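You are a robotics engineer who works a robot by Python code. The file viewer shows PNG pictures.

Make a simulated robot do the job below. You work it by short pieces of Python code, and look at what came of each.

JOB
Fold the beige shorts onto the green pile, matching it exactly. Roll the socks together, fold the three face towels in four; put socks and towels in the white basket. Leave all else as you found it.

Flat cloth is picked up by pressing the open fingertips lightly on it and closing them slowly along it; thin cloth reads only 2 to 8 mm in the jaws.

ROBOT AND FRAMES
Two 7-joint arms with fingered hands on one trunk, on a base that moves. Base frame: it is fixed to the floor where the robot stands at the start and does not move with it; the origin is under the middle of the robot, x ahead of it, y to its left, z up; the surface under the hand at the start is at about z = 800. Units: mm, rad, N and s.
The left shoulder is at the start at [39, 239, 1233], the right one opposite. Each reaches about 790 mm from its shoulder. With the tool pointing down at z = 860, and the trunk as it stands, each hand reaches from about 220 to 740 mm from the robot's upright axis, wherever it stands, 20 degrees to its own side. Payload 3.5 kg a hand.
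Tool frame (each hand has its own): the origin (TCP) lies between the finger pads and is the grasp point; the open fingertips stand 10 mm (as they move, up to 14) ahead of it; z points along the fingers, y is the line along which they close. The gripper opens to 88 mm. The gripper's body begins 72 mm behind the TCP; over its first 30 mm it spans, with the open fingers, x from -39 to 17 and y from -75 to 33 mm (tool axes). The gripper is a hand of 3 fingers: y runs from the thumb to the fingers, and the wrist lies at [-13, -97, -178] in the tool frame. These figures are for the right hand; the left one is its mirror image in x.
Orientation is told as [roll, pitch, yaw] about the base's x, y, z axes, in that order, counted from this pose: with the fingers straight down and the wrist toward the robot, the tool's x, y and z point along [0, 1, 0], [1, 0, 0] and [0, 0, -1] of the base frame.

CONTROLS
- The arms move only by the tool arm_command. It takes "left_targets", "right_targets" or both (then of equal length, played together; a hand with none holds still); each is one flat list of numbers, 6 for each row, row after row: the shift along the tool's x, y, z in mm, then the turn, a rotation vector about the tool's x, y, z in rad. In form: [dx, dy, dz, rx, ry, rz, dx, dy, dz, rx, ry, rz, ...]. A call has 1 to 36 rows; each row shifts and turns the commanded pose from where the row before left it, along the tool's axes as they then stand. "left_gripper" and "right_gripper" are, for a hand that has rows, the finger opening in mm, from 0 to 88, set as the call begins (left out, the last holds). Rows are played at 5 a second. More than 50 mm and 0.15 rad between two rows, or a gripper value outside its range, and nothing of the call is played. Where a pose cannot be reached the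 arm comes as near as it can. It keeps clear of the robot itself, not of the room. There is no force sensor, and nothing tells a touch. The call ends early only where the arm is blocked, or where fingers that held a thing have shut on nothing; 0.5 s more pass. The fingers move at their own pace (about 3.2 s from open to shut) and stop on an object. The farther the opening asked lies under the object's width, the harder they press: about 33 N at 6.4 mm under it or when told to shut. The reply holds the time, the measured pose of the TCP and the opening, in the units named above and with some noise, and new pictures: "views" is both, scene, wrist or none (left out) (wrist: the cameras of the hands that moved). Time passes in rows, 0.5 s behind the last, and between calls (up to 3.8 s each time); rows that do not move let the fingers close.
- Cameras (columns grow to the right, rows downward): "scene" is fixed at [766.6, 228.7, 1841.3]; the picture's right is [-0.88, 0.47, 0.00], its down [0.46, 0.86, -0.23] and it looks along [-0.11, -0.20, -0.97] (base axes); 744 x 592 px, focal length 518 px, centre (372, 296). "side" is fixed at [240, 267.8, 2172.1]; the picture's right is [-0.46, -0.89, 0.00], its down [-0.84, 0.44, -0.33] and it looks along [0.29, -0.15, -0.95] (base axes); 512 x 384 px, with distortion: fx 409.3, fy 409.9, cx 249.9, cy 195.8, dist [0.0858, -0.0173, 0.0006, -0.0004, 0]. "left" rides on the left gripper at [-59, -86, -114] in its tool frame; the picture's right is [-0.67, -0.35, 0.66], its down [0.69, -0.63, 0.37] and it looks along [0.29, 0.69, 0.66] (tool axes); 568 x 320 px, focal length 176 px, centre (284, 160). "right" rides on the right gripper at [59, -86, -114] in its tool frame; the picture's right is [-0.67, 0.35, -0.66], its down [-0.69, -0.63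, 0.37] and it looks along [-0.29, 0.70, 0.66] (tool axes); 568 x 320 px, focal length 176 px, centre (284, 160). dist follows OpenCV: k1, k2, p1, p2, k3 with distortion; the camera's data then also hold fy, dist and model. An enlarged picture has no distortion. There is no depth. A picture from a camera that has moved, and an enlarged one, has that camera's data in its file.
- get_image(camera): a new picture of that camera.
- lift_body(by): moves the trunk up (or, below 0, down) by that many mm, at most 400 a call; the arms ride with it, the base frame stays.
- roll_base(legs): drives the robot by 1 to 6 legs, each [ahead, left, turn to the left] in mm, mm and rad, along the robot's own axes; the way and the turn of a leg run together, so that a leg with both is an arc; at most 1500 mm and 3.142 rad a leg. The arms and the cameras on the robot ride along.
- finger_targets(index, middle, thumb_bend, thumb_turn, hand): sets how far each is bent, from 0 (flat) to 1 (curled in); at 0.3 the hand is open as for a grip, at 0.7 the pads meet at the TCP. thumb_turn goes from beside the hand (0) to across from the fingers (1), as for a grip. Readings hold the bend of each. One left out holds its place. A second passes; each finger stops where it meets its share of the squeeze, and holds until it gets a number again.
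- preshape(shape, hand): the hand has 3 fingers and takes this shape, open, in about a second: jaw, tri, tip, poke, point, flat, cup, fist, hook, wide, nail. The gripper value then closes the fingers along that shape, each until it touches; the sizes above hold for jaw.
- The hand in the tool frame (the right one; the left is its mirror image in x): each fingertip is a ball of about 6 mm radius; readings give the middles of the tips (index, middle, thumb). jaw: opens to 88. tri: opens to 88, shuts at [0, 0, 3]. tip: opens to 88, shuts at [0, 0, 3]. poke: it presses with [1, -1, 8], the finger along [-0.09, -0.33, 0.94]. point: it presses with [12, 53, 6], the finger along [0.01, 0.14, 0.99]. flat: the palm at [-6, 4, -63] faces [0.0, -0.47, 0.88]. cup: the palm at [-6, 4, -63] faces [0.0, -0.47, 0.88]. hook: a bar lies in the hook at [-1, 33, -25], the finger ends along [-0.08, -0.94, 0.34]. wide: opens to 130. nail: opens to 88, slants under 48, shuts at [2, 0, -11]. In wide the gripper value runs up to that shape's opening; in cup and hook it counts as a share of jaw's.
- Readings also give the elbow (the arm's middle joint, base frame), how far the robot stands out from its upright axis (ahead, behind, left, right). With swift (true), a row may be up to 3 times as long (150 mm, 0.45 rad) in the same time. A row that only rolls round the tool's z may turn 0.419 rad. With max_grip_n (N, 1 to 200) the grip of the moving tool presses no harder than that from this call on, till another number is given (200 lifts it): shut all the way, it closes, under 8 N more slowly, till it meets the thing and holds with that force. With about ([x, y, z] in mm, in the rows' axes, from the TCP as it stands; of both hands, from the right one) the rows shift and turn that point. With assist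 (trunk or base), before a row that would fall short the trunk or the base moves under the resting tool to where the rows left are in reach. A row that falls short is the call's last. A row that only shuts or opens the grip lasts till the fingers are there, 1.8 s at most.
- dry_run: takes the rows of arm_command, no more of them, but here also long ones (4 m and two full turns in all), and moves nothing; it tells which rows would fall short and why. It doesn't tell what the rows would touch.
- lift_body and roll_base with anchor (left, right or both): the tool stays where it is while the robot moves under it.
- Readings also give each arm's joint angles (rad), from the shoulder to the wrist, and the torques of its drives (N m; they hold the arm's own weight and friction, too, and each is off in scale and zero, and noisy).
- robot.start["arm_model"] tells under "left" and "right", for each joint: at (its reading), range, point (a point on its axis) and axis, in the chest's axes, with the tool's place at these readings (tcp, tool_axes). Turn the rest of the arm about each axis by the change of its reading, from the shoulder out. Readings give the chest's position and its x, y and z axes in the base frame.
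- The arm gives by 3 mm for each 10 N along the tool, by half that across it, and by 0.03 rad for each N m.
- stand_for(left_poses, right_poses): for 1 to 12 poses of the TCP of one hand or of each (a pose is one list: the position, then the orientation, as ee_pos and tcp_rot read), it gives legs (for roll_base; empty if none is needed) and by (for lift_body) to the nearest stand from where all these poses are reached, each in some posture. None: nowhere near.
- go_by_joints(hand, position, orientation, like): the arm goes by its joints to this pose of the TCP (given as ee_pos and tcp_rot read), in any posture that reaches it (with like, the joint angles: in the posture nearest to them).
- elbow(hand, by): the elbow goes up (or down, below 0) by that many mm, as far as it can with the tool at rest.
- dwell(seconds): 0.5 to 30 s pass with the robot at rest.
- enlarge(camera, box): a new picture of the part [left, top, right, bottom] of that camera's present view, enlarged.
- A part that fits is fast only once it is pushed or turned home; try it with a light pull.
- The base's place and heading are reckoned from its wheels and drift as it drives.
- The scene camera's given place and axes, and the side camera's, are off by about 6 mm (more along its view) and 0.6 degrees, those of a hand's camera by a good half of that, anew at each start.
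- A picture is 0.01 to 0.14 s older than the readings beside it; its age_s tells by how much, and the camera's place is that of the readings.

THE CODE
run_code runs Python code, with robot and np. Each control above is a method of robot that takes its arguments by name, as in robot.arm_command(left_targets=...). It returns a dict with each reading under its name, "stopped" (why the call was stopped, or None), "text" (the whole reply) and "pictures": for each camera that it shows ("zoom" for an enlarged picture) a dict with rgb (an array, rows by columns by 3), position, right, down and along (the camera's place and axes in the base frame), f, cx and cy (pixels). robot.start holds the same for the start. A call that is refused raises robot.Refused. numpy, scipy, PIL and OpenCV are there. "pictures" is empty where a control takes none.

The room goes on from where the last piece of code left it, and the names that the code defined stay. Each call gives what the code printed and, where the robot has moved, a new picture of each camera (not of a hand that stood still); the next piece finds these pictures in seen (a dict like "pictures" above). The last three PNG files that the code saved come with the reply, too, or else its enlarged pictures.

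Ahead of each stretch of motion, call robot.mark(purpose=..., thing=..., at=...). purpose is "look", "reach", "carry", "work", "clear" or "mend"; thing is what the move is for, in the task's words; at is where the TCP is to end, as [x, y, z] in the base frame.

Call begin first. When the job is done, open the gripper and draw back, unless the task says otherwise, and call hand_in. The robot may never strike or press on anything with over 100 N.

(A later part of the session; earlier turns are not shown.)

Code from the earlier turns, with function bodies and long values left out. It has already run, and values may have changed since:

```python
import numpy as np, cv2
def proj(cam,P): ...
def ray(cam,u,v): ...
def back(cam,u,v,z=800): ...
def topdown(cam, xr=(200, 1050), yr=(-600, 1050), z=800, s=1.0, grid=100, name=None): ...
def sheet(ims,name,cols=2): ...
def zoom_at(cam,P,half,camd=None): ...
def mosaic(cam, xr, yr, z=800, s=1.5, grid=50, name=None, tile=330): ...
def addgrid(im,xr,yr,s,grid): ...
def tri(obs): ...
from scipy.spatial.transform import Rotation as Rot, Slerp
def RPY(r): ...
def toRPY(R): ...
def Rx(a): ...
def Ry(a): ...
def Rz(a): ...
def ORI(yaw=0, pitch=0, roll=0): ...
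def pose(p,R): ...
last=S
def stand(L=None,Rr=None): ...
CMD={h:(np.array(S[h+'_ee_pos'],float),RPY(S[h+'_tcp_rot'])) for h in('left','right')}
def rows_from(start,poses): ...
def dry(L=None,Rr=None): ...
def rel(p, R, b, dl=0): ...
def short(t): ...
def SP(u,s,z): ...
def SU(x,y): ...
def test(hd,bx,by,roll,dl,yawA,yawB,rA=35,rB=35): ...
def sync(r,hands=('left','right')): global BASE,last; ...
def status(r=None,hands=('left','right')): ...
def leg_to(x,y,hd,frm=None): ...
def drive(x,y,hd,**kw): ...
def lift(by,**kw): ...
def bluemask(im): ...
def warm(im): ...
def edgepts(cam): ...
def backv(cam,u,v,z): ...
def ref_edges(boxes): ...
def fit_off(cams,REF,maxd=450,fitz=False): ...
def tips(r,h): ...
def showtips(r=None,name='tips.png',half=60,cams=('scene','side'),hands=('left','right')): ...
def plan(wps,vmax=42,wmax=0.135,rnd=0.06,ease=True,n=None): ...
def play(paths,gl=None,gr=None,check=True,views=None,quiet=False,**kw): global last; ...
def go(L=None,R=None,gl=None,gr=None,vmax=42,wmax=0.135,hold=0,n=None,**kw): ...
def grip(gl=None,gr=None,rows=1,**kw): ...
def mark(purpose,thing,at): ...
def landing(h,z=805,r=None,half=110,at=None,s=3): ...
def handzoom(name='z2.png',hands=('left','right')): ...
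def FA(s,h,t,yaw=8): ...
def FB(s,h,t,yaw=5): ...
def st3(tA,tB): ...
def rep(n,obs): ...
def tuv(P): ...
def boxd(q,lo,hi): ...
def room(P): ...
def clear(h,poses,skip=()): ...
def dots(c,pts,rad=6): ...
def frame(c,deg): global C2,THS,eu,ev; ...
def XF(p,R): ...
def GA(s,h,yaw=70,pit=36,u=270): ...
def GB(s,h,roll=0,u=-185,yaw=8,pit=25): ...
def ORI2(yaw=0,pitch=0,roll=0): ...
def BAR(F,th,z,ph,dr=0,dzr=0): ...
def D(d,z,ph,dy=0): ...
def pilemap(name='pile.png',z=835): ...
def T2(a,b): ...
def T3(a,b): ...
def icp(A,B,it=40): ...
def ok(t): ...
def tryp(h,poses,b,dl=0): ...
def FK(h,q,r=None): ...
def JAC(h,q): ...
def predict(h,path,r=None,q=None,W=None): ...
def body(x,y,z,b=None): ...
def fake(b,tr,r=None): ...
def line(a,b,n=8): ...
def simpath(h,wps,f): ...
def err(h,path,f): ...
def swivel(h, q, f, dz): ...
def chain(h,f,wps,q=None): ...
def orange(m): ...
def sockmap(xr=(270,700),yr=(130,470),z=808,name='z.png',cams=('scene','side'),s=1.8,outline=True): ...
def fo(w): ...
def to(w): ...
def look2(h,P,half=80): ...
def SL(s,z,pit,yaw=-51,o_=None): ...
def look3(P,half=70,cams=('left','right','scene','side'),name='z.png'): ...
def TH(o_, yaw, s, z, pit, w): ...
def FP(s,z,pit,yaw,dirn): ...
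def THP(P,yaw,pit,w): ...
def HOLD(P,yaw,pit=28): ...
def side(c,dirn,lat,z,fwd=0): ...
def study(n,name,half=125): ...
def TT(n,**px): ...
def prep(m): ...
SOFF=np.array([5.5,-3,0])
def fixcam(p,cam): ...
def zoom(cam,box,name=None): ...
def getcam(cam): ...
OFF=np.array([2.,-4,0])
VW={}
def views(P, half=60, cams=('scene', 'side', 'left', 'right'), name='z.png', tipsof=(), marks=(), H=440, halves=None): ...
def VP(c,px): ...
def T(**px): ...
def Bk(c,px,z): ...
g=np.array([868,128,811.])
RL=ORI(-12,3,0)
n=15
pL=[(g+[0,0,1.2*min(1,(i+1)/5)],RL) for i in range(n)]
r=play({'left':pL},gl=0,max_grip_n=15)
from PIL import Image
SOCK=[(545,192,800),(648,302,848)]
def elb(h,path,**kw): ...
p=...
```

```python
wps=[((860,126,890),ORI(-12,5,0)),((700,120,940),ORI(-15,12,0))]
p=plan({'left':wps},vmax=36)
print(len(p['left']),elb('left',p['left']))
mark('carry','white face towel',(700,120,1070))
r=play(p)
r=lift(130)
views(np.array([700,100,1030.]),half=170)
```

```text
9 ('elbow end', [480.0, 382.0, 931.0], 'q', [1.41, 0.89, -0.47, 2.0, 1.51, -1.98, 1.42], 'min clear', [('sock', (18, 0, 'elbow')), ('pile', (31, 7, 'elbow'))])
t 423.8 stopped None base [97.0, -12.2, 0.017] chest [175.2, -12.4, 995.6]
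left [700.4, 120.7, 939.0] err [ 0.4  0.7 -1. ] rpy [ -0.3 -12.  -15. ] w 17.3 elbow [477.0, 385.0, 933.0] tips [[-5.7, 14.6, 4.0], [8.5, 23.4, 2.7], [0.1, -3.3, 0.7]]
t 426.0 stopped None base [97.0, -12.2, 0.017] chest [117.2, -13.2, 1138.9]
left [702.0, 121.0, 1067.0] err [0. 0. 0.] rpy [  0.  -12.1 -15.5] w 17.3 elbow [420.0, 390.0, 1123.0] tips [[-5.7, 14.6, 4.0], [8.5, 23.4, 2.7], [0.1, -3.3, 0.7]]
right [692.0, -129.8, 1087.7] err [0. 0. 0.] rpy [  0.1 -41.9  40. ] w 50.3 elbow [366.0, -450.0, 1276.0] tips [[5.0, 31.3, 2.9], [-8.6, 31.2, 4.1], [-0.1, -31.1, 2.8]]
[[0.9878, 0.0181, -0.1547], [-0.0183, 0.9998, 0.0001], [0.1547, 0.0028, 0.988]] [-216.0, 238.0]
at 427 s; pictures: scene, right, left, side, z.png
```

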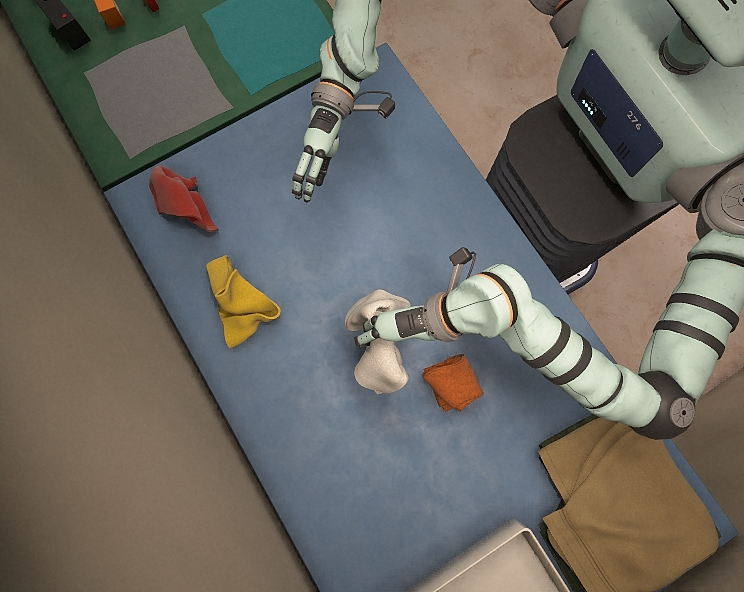

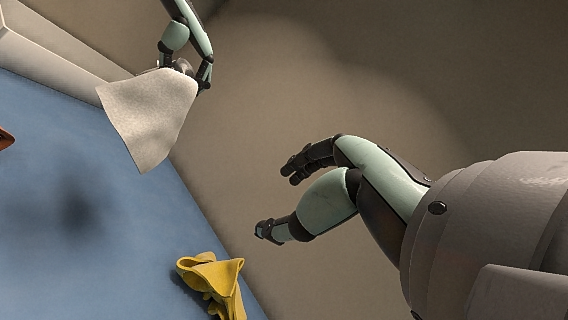

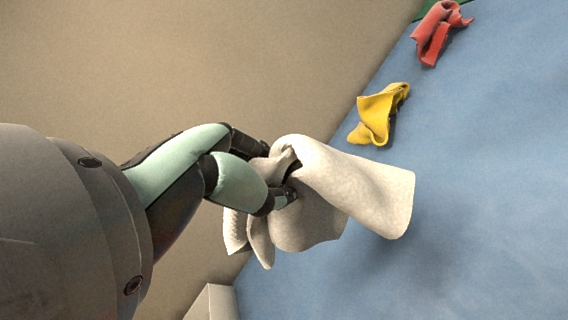

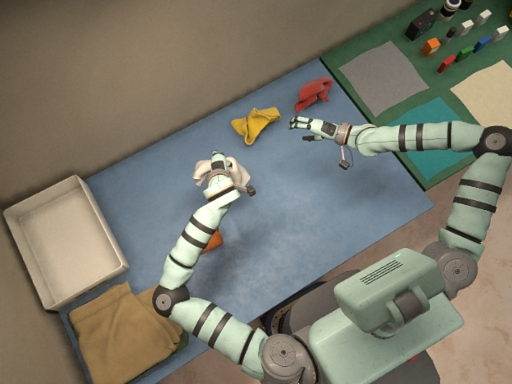

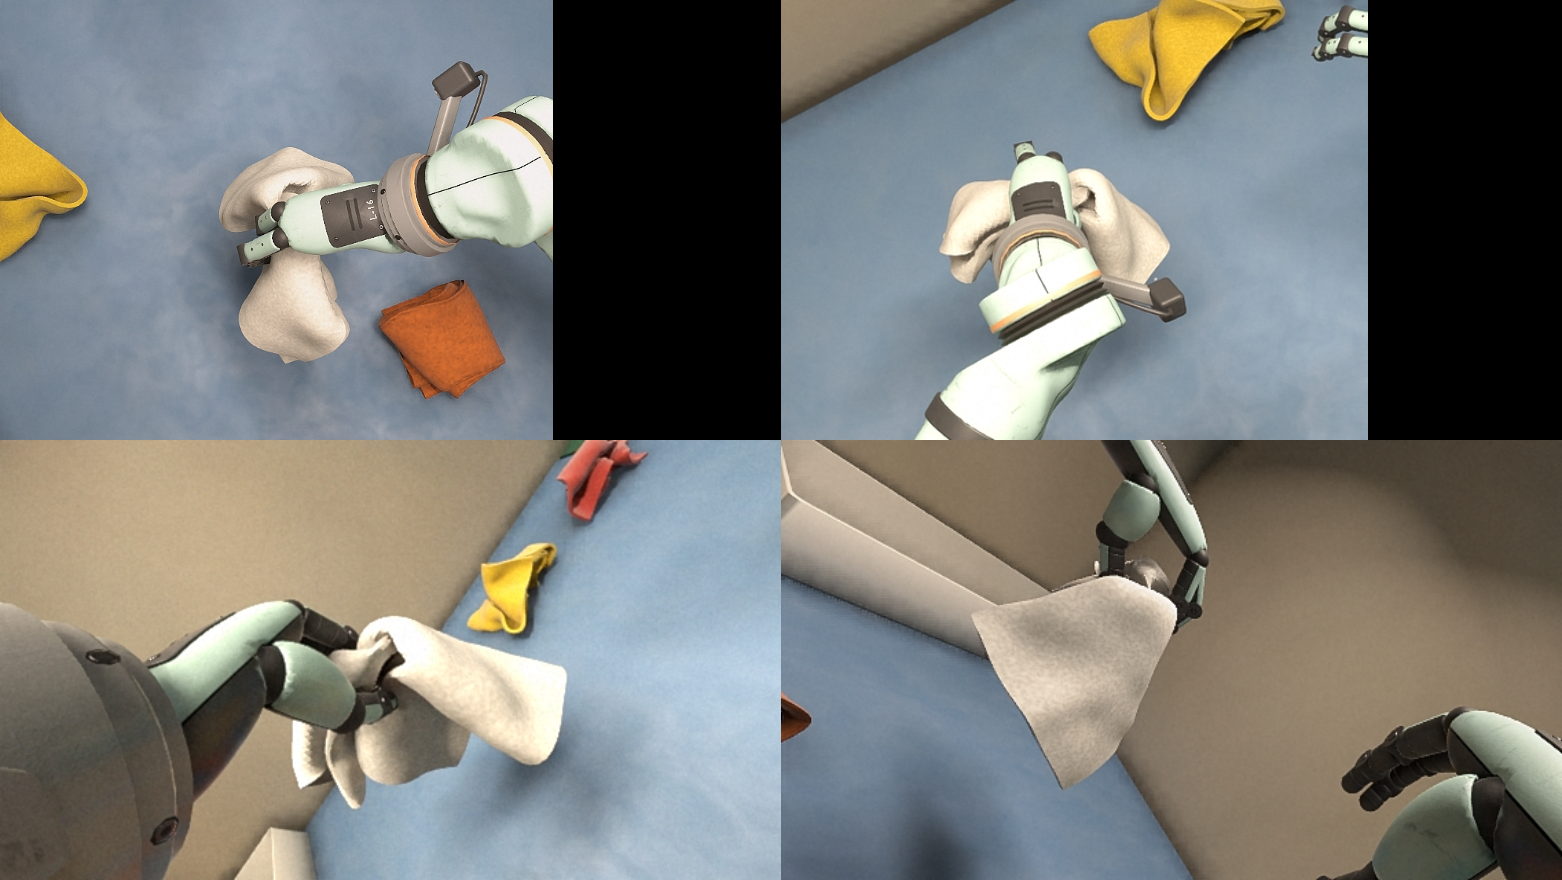

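```python
print('A',T(left=(565,673),right=(1063,787)))
print('A alt',T(left=(555,762),right=(1063,787)))
print('loop',T(left=(555,762),right=(972,615)),T(left=(555,762),side=(1170,247)),T(left=(555,762),scene=(354,172)))
print('top',T(left=(395,618),right=(1172,605)))
views(np.array([705,70,990.]),half=100)
```

```text
A (array([699.5,  27.2, 955.5]), [11.5, 11.5])
A alt (array([704.9,  74.8, 922.9]), [37.9, 37.9])
loop (array([ 639.5,   91.7, 1013.1]), [4.2, 4.2]) (array([ 550.3,   94.1, 1274. ]), [11.5, 11.5]) (array([ 629.1,   93.4, 1028.6]), [0.7, 0.7])
top (array([ 709.6,   79.7, 1093.3]), [1.8, 1.8])
at 427 s; pictures: z.png
```

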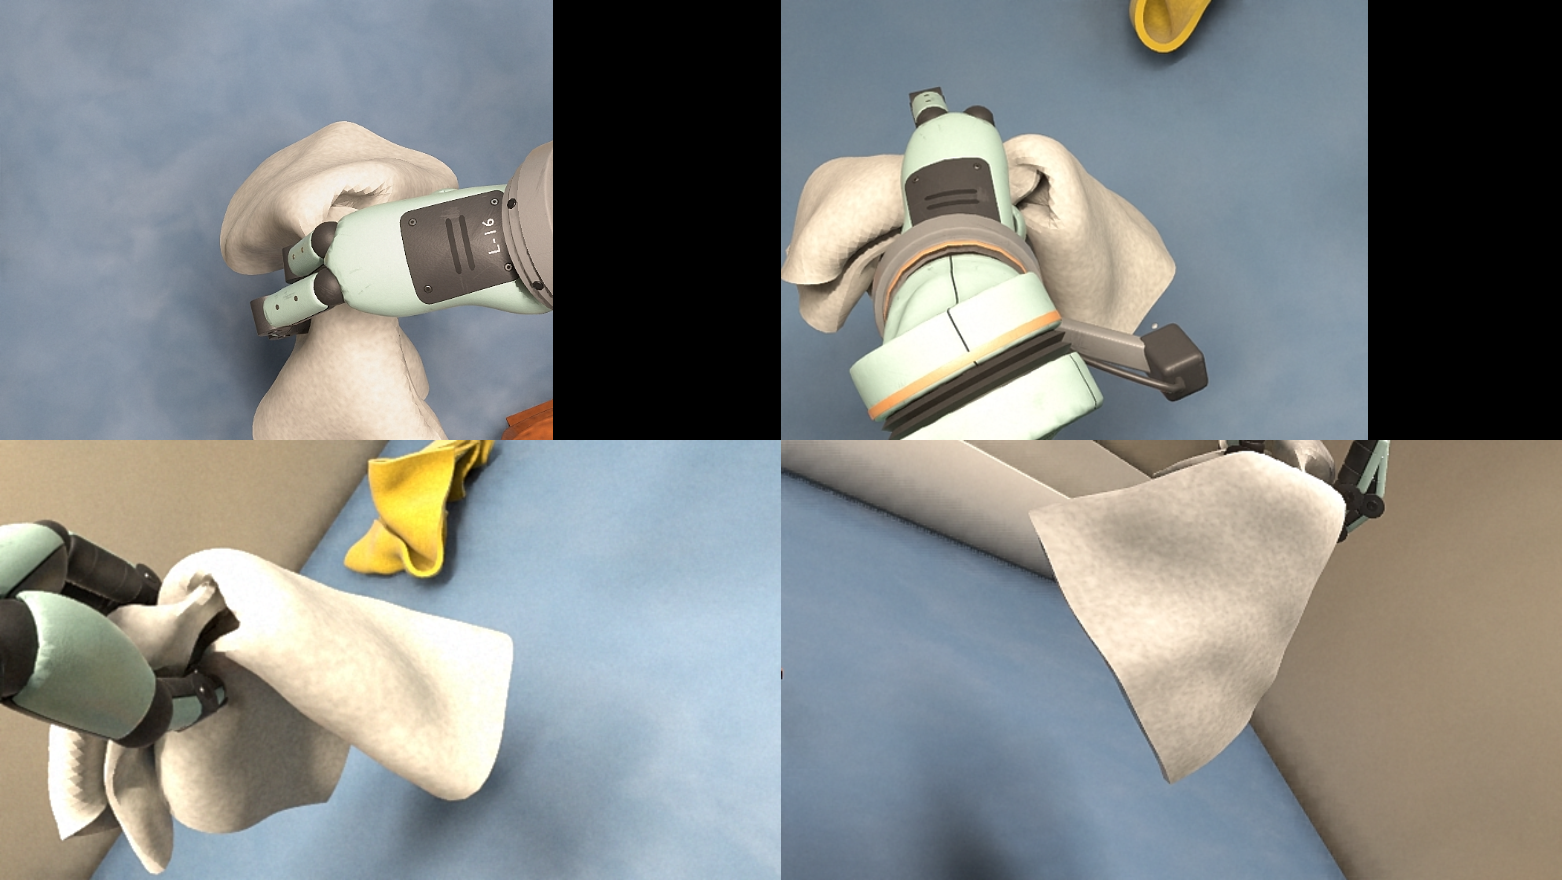

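```python
print('bump',T(left=(512,637),scene=(343,122),side=(1175,265)))
for h in ('left','right'):
    print(h,[np.round(j['range'],2).tolist() for j in robot.start['arm_model'][h]['joints']] if 'joints' in robot.start['arm_model'][h] else robot.start['arm_model'][h].keys())
for L,Rr in ((((630,50,1120),ORI(-75,45,0)),((570,-110,975),ORI(5,0,95))),(((650,50,1120),ORI(-70,40,0)),((600,-110,975),ORI(10,0,95)))):
    p=plan({'left':[L],'right':[Rr]})
    print(len(p['left']))
    for h in p: print(h,elb(h,p[h]),clear(h,p[h]))
    print(dry(L=p['left'],Rr=p['right']))
```

```text
bump (array([ 659.7,   45.1, 1008.7]), [1.0, 1.6, 2.3])
left dict_keys(['at', 'range', 'point', 'axis', 'slides', 'tcp', 'tool_axes'])
right dict_keys(['at', 'range', 'point', 'axis', 'slides', 'tcp', 'tool_axes'])
14
left ('elbow end', [396.0, 388.0, 1027.0], 'q', [1.02, 0.77, -0.34, 1.73, 2.15, -1.06, -0.3], 'min clear', [('pile', (122, 13, 'elbow')), ('table', (169, 13, 'elbow'))]) (299, 0, 'knuckle', 'wallB')
right ('elbow end', [257.0, -464.0, 939.0], 'q', [0.36, 0.87, -0.45, 1.96, 2.46, -0.35, 0.23], 'min clear', [('table', (90, 13, 'fore1')), ('table2', (118, 13, 'fore1'))]) (92, 13, 'wrist', 'table')
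every row is in reach
left fingertips at the last pose, as now bent (base frame): [[626.0, 36.0, 1129.0], [643.0, 33.0, 1137.0], [628.0, 51.0, 1118.0]]
right fingertips at the last pose, as now bent (base frame): [[599.0, -105.0, 983.0], [599.0, -103.0, 969.0], [537.0, -110.0, 977.0]]
14
left ('elbow end', [406.0, 387.0, 1047.0], 'q', [1.09, 0.8, -0.4, 1.7, 2.03, -1.05, -0.18], 'min clear', [('pile', (141, 13, 'elbow')), ('table', (189, 13, 'elbow'))]) (299, 0, 'knuckle', 'wallB')
right ('elbow end', [295.0, -457.0, 953.0], 'q', [0.51, 0.87, -0.52, 1.78, 2.7, -0.51, 0.13], 'min clear', [('table', (92, 13, 'w')), ('table2', (111, 13, 'fore1'))]) (92, 13, 'wrist', 'table')
every row is in reach
left fingertips at the last pose, as now bent (base frame): [[648.0, 35.0, 1128.0], [664.0, 33.0, 1135.0], [648.0, 52.0, 1119.0]]
right fingertips at the last pose, as now bent (base frame): [[629.0, -103.0, 982.0], [628.0, -100.0, 969.0], [567.0, -113.0, 977.0]]
at 427 s; pictures: scene, side
```

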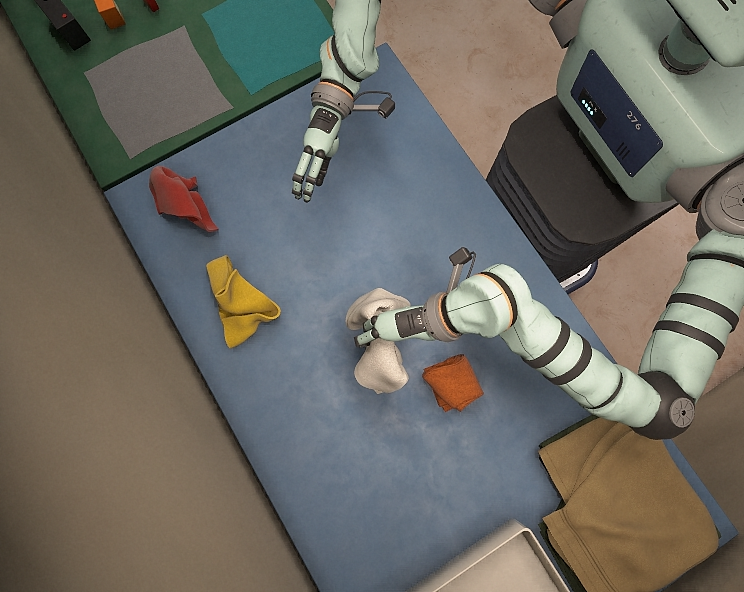

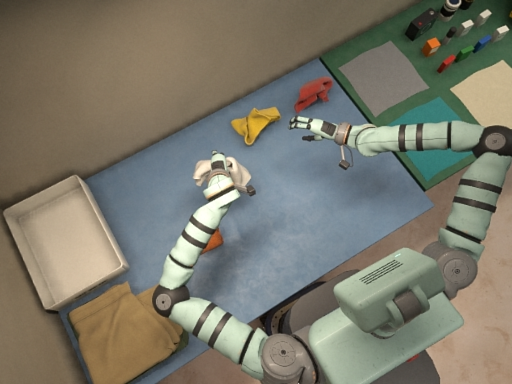

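```python
for h in ('left','right'): print(h,np.round(robot.start['arm_model'][h]['range'],2).tolist())
for L,Rr in ((((600,50,1120),ORI(-95,60,0)),((570,-140,1010),ORI(15,0,105))),(((580,50,1150),ORI(-95,60,0)),((550,-140,1040),ORI(15,0,110)))):
    p=plan({'left':[L],'right':[Rr]})
    print(len(p['left']))
    for h in p: print(h,elb(h,p[h]),clear(h,p[h]))
    print(dry(L=p['left'],Rr=p['right']))
```

```text
left [[-1.15, 2.97], [-0.4, 2.57], [-2.57, 2.57], [0.03, 2.51], [-2.86, 2.86], [-2.86, 2.86], [-3.0, 3.0]]
right [[-1.15, 2.97], [-0.4, 2.57], [-2.57, 2.57], [0.03, 2.51], [-2.86, 2.86], [-2.86, 2.86], [-3.0, 3.0]]
16
left ('elbow end', [398.0, 346.0, 985.0], 'q', [0.95, 0.57, -0.2, 1.53, 2.64, -1.4, -0.59], 'min clear', [('pile', (92, 12, 'elbow')), ('table', (127, 15, 'elbow'))]) (270, 15, 'wrist', 'table')
right ('elbow end', [263.0, -455.0, 932.0], 'q', [0.38, 0.82, -0.32, 1.82, 2.78, -0.73, 0.29], 'min clear', [('table', (85, 15, 'fore1')), ('table2', (109, 15, 'fore1'))]) (96, 15, 'wrist', 'table')
every row is in reach
left fingertips at the last pose, as now bent (base frame): [[592.0, 39.0, 1132.0], [606.0, 34.0, 1141.0], [599.0, 51.0, 1118.0]]
right fingertips at the last pose, as now bent (base frame): [[598.0, -131.0, 1018.0], [597.0, -126.0, 1004.0], [537.0, -146.0, 1013.0]]
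16
left ('elbow end', [398.0, 354.0, 992.0], 'q', [0.96, 0.61, -0.18, 1.63, 2.61, -1.34, -0.51], 'min clear', [('pile', (96, 13, 'elbow')), ('table', (134, 15, 'elbow'))]) (299, 0, 'knuckle', 'wallB')
right ('elbow end', [248.0, -457.0, 928.0], 'q', [0.32, 0.81, -0.27, 1.94, 2.78, -0.67, 0.34], 'min clear', [('table', (87, 15, 'fore1')), ('table2', (118, 15, 'fore1'))]) (112, 15, 'wrist', 'table')
every row is in reach
left fingertips at the last pose, as now bent (base frame): [[572.0, 39.0, 1162.0], [586.0, 34.0, 1171.0], [579.0, 50.0, 1148.0]]
right fingertips at the last pose, as now bent (base frame): [[578.0, -131.0, 1048.0], [576.0, -126.0, 1035.0], [517.0, -146.0, 1043.0]]
at 427 s; pictures: scene, side
```

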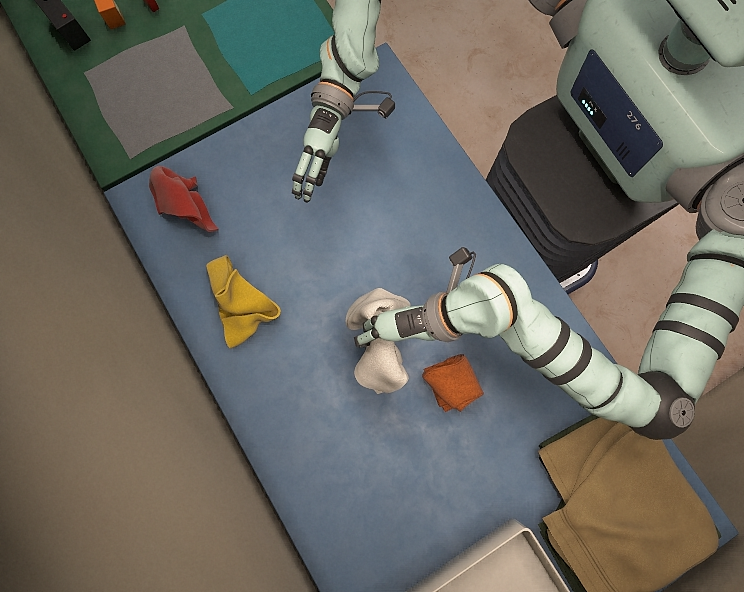

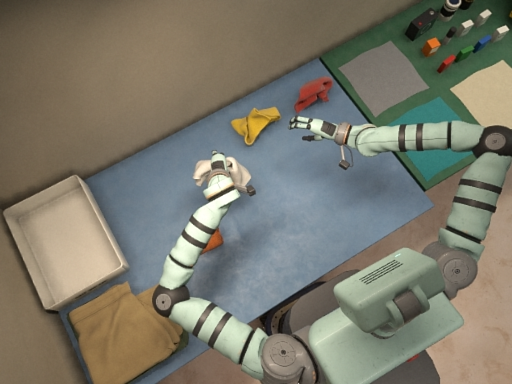

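```python
mark('reach','corner of the white face towel',(550,-140,1030))
r=go(L=[((590,50,1150),ORI(-95,60,0))],R=[((555,-140,1030),ORI(12,0,108))],hold=2)
views(np.array([555,-10,1060.]),half=110)
```

```text
t 430.6 stopped None base [97.0, -12.2, 0.017] chest [115.8, -13.5, 1138.6]
left [588.6, 49.5, 1152.1] err [-1.4 -0.5  2.1] rpy [ -0.8 -60.2 -93.9] w 16.7 elbow [400.0, 350.0, 995.0] tips [[-4.3, 15.6, 4.1], [8.8, 23.3, 2.5], [-3.6, -2.1, 0.4]]
right [553.1, -140.3, 1032.2] err [-1.9 -0.3  2.2] rpy [108.1  -0.2  11.8] w 50.3 elbow [234.0, -439.0, 907.0] tips [[5.0, 31.3, 2.9], [-8.6, 31.2, 4.1], [-0.1, -31.1, 2.8]]
at 431 s; pictures: scene, right, left, side, z.png
```

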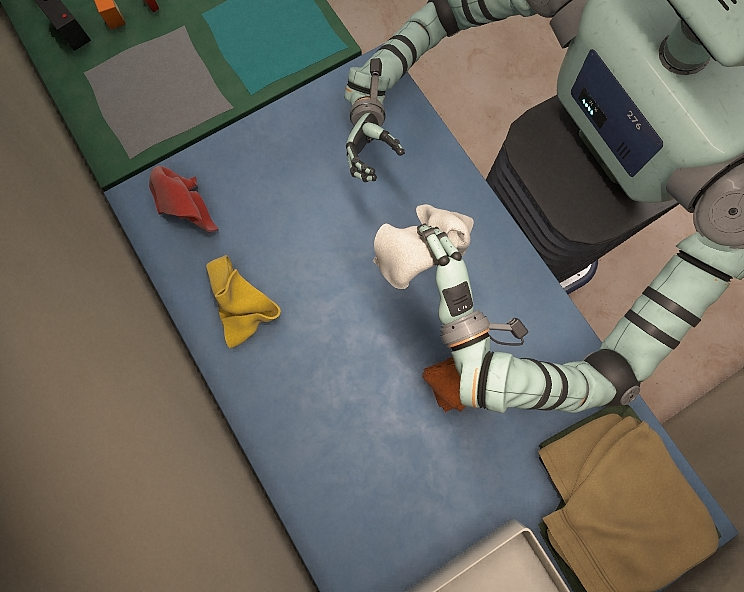

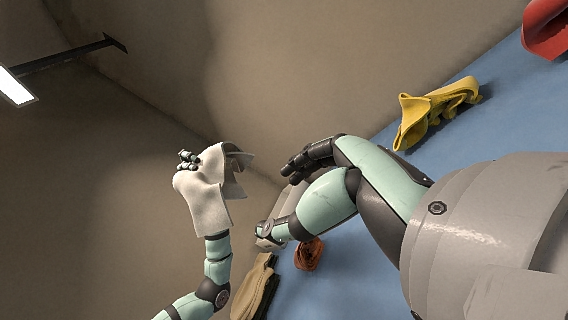

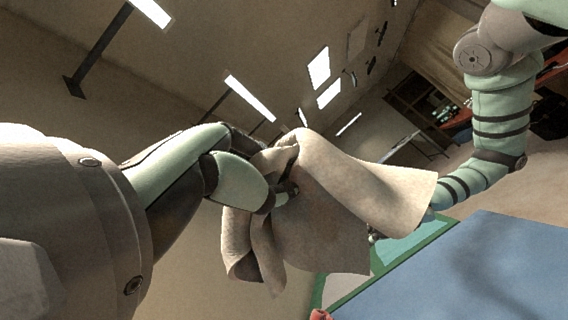

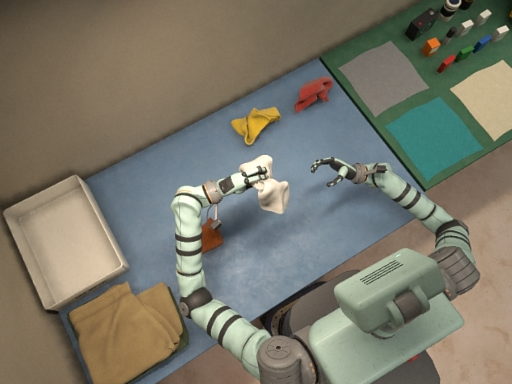

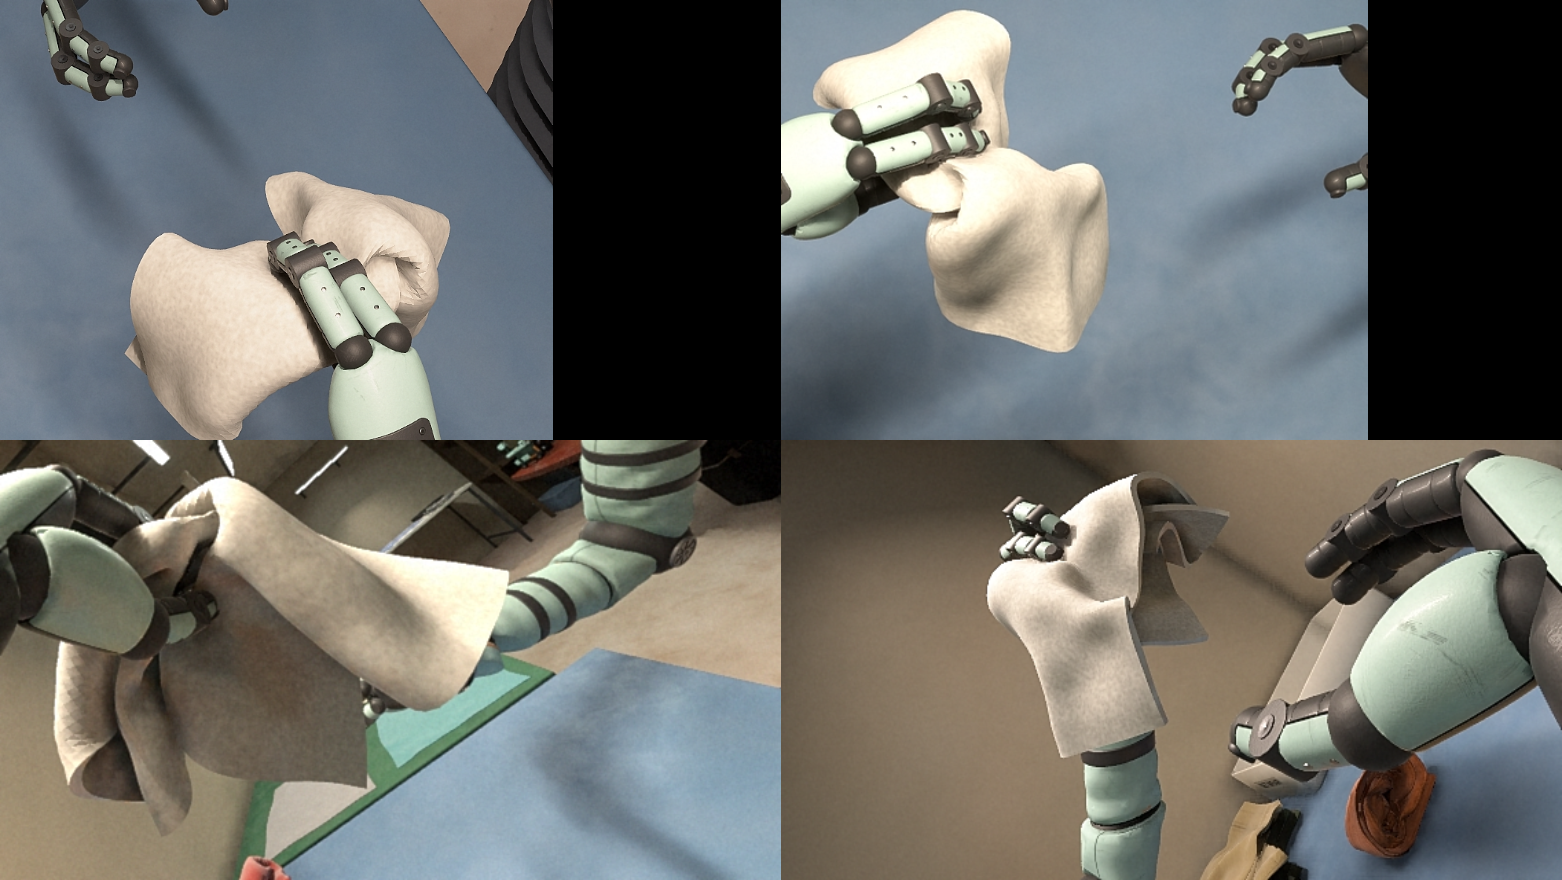

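```python
Lp={'a':(367,787),'b':(508,572),'c':(445,710),'d':(165,835),'e':(75,795)}
Rp={'1':(1165,722),'2':(1060,757),'3':(1127,598),'4':(1207,641),'5':(1228,513),'6':(1188,565)}
for a,u in Lp.items():
    for b,v in Rp.items():
        P,e=T(left=u,right=v)
        if e[0]<12: print(a,b,P,e)
print('bump',T(left=(508,572),scene=(449,218),side=(1070,350)))
print('bump2',T(right=(1127,598),scene=(270,178),side=(1095,168)),T(scene=(270,178),side=(1095,168)))
```

```text
a 4 [ 585.3   25.1 1054.2] [4.3, 4.3]
b 2 [ 493.1   20.2 1084.5] [4.6, 4.6]
c 1 [ 537.3   -5.2 1049.4] [7.8, 7.8]
c 4 [ 554.   -41.3 1044.9] [11.2, 11.2]
d 3 [ 604.3  118.5 1115.9] [2.7, 2.7]
d 5 [ 669.7   38.5 1088.7] [2.1, 2.1]
d 6 [ 637.7   77.7 1096.8] [4.9, 4.9]
e 3 [ 607.9  131.5 1126.4] [5.6, 5.6]
bump (array([ 492.2,   34. , 1092.3]), [2.6, 3.1, 2.0])
bump2 (array([ 562.9,  -21.2, 1097.4]), [3.9, 5.7, 2.3]) (array([ 561. ,  -17.3, 1110.5]), [1.4, 1.4])
at 431 s; pictures: none, as the robot has not moved
```

```python
views(np.array([560,20,1075.]),half=85,cams=('left','right'),H=600,marks=[(585.3,25.1,1054.2),(493.1,20.2,1084.5),(537.3,-5.2,1049.4),(562,-20,1100)])
for c in ('left','right'): print(c,VW[c][0]['position'],VW[c][0]['down'],VW[c][0]['right'])
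```

```text
left [ 541.   196.4 1134.6] [ 0.6777 -0.0601 -0.7329] [-0.7039 -0.3411 -0.623 ]
right [ 495.2 -281.9 1052.7] [-0.7281  0.4192 -0.5424] [ 0.4304 -0.3362 -0.8376]
at 431 s; pictures: none, as the robot has not moved
```

```python
views(np.array([560,20,1075.]),half=85,cams=('left','right'),H=500,marks=[(585.3,25.1,1054.2),(493.1,20.2,1084.5),(537.3,-5.2,1049.4),(562,-20,1100)])
import os; print(os.path.abspath('z.png'),Image.open('z.png').size)
```

```text
/workdir/runs/start0/z.png (1774, 500)
at 431 s; pictures: z.png
```

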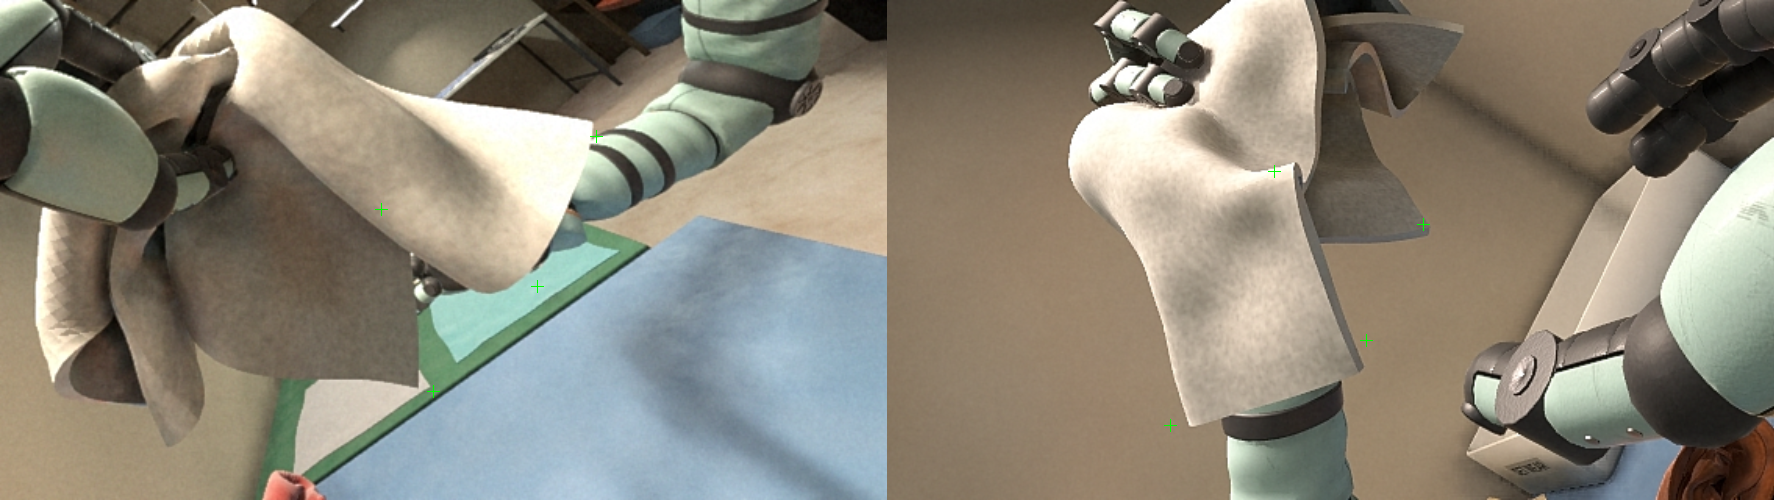

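```python
views(np.array([590,35,1165.]),half=45,cams=('right','scene','side'),H=440,tipsof=('left',))
print(tips(last,'left').round(1))
```

```text
[[ 583.5   38.6 1163.6]
 [ 596.4   35.1 1171. ]
 [ 585.1   50.5 1150.1]]
at 431 s; pictures: z.png
```

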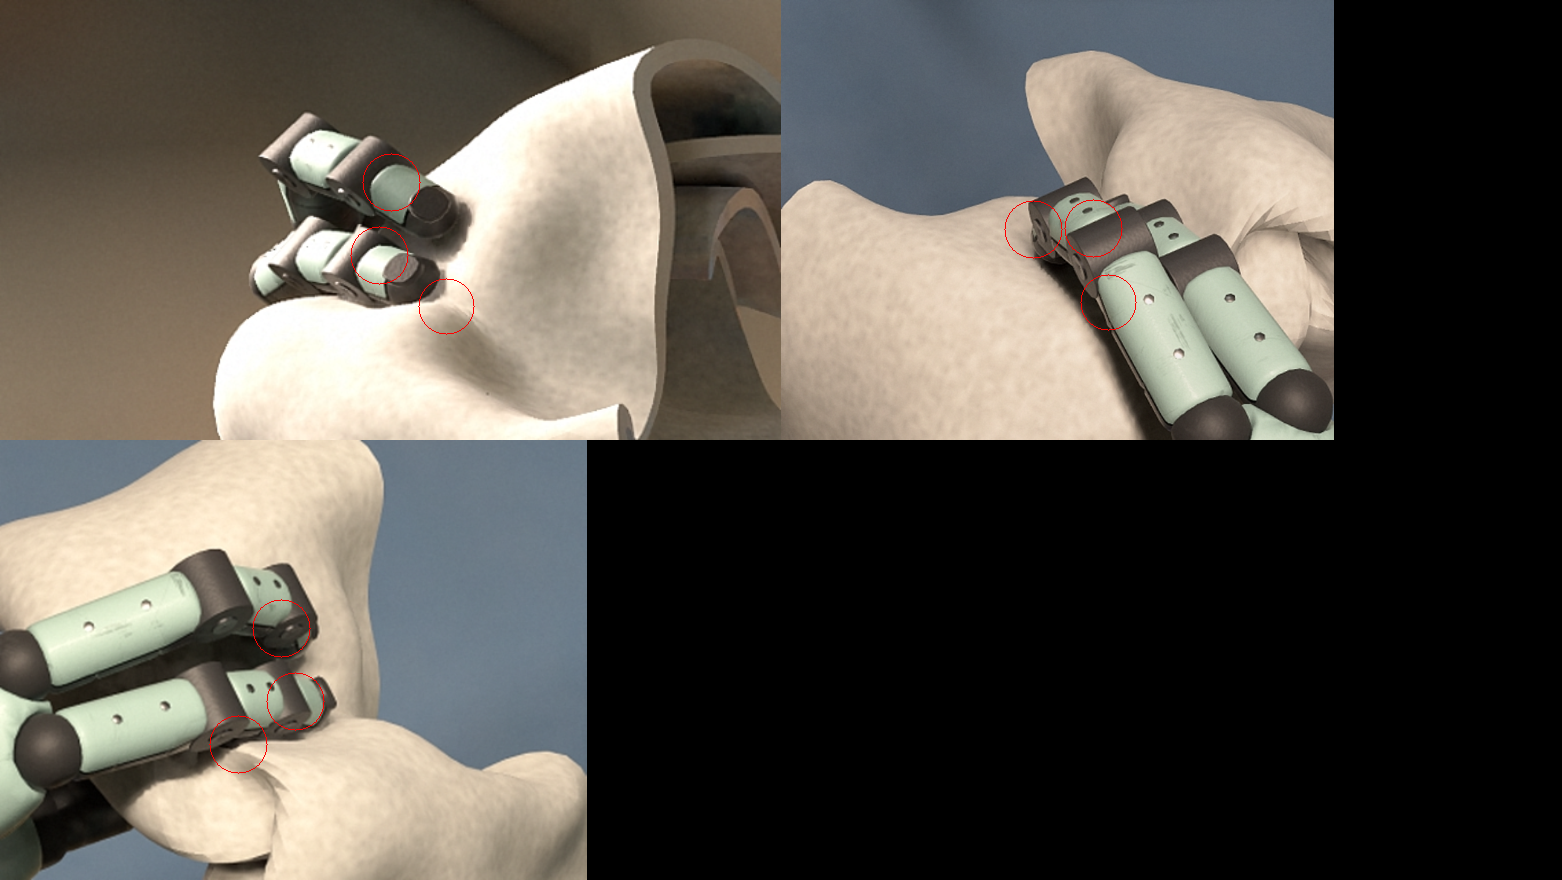

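```python
views(CMD['right'][0],half=50,cams=('right','left','scene','side'),H=440,tipsof=('right',))
```

```text
at 431 s; pictures: z.png
```

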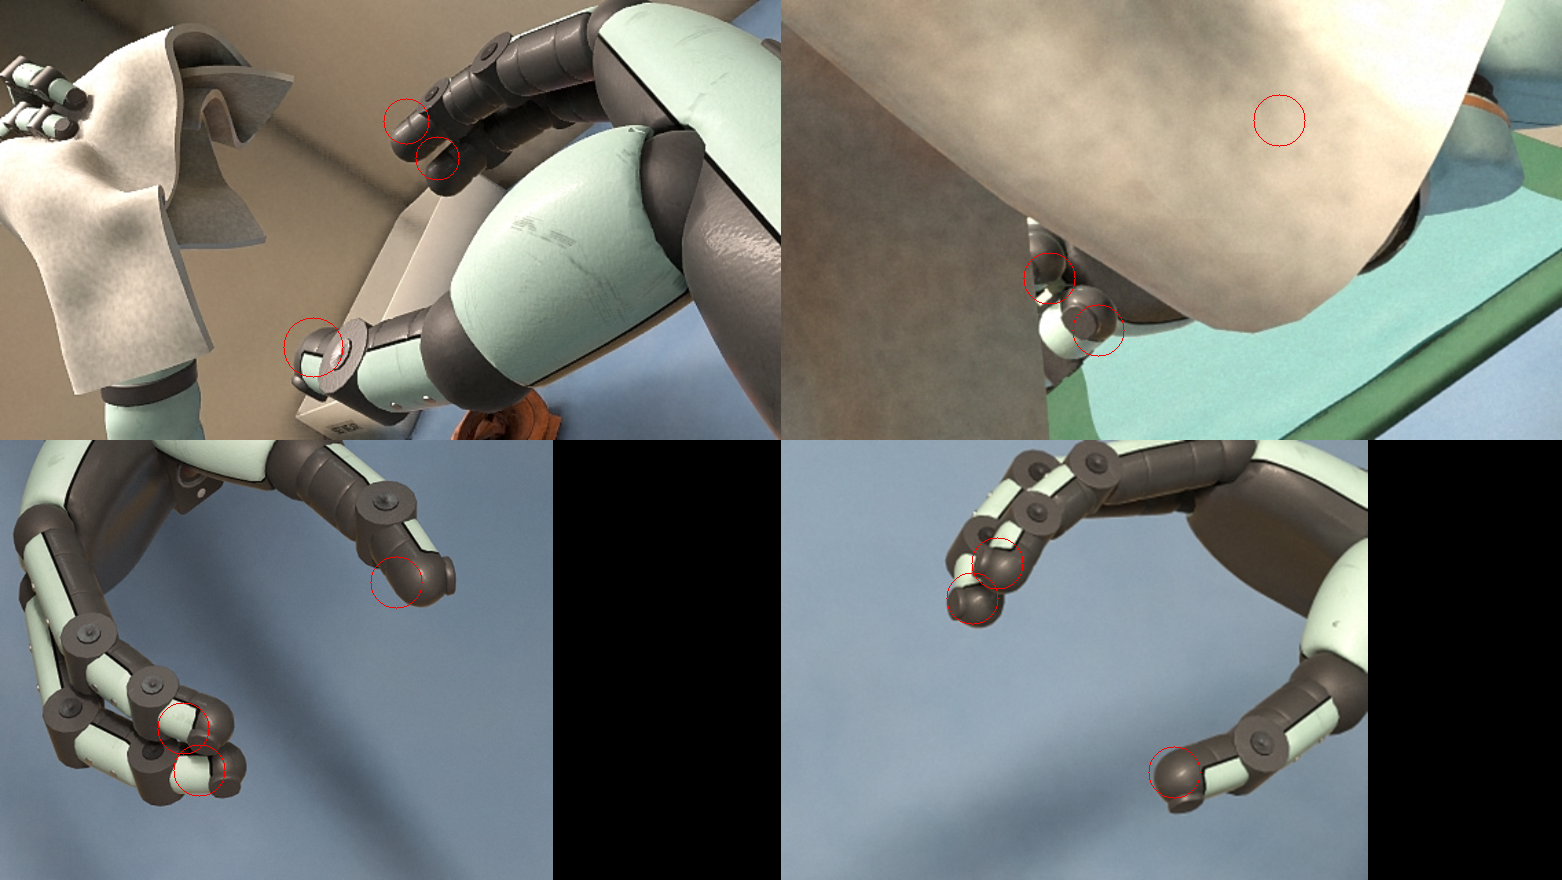

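```python
from scipy.optimize import least_squares
obsR=[]
tr=tips(last,'right'); tl=tips(last,'left')
for P,px in zip(tr,[(413,139),(447,174),(323,357)]): obsR.append((P,)+VP('right',px))
obsS=[(P,)+VP('scene',px) for P,px in zip(tr,[(209,719),(221,768),(419,580)])]
print(VW['right'][0]['along'],getcam('right')['along'])
views(np.array([590,35,1165.]),half=45,cams=('right','scene','side'),H=440,name='/tmp/q.png')
for P,px in zip(tl[:2],[(411,278),(428,212)]): obsR.append((P,)+VP('right',px))
def corr(cam,x):
    c=dict(cam); M=np.stack([c['right'],c['down'],c['along']],1).astype(float)
    M2=M@Rot.from_rotvec(x[:3]).as_matrix(); c['position']=np.array(c['position'],float)+M@x[3:]
    c['right'],c['down'],c['along']=M2.T; return c
def res(x):
    o=[]
    for P,cam,uv in obsR:
        c=corr(cam,x); d=(P-c['position'])@c['along']; o+=list((proj(c,P)-uv)/c['f']*d)
    return np.r_[o,x[:3]/0.015,x[3:]/3.5]
s_=least_squares(res,np.zeros(6)); XR=s_.x; print(np.degrees(XR[:3]),XR[3:],res(XR).round(1))
def fixcam(p,cam):
    p=dict(p)
    if cam=='scene': p['position']=np.array(p['position'])+OFF+SCOFF
    if cam=='side': p['position']=np.array(p['position'])+OFF+SOFF
    if cam=='right': p=corr(p,XR)
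    return p
SCOFF=np.array([4,-2,0.])
views(np.array([560,20,1075.]),half=85,cams=('left','right'),H=500,name='/tmp/q.png')
print('bump',T(left=(592,122),right=(1190,427)),'D',T(left=(418,387),right=(1428,232)))
o,d=ray(*( (lambda c,uv:(c,uv[0],uv[1]))(*VP('right',(1358,368))) ))
pts=[o+d*(y-o[1])/d[1] for y in (-40,-20,0,20,40)]
print(np.round(pts))
views(np.array([560,20,1075.]),half=85,cams=('left','right','scene','side'),H=440,marks=pts)
```

```text
[ 0.5335  0.8434 -0.0643] [ 0.5335  0.8434 -0.0643]
[ 0.71435321 -0.75672205 -0.18266637] [ 0.02143019 -1.9849001  -3.39764773] [ 0.6 -0.5 -0.4 -0.3  0.   0.6  0.4  0.5 -0.7 -0.6  0.8 -0.9 -0.2  0.
 -0.6 -1. ]
bump (array([ 492.7,   18.4, 1083.8]), [5.0, 5.0]) D (array([ 586.5,   23.9, 1054.1]), [3.6, 3.6])
[[ 526.  -40. 1048.]
 [ 528.  -20. 1048.]
 [ 531.    0. 1047.]
 [ 533.   20. 1047.]
 [ 536.   40. 1046.]]
at 431 s; pictures: q.png, z.png
```

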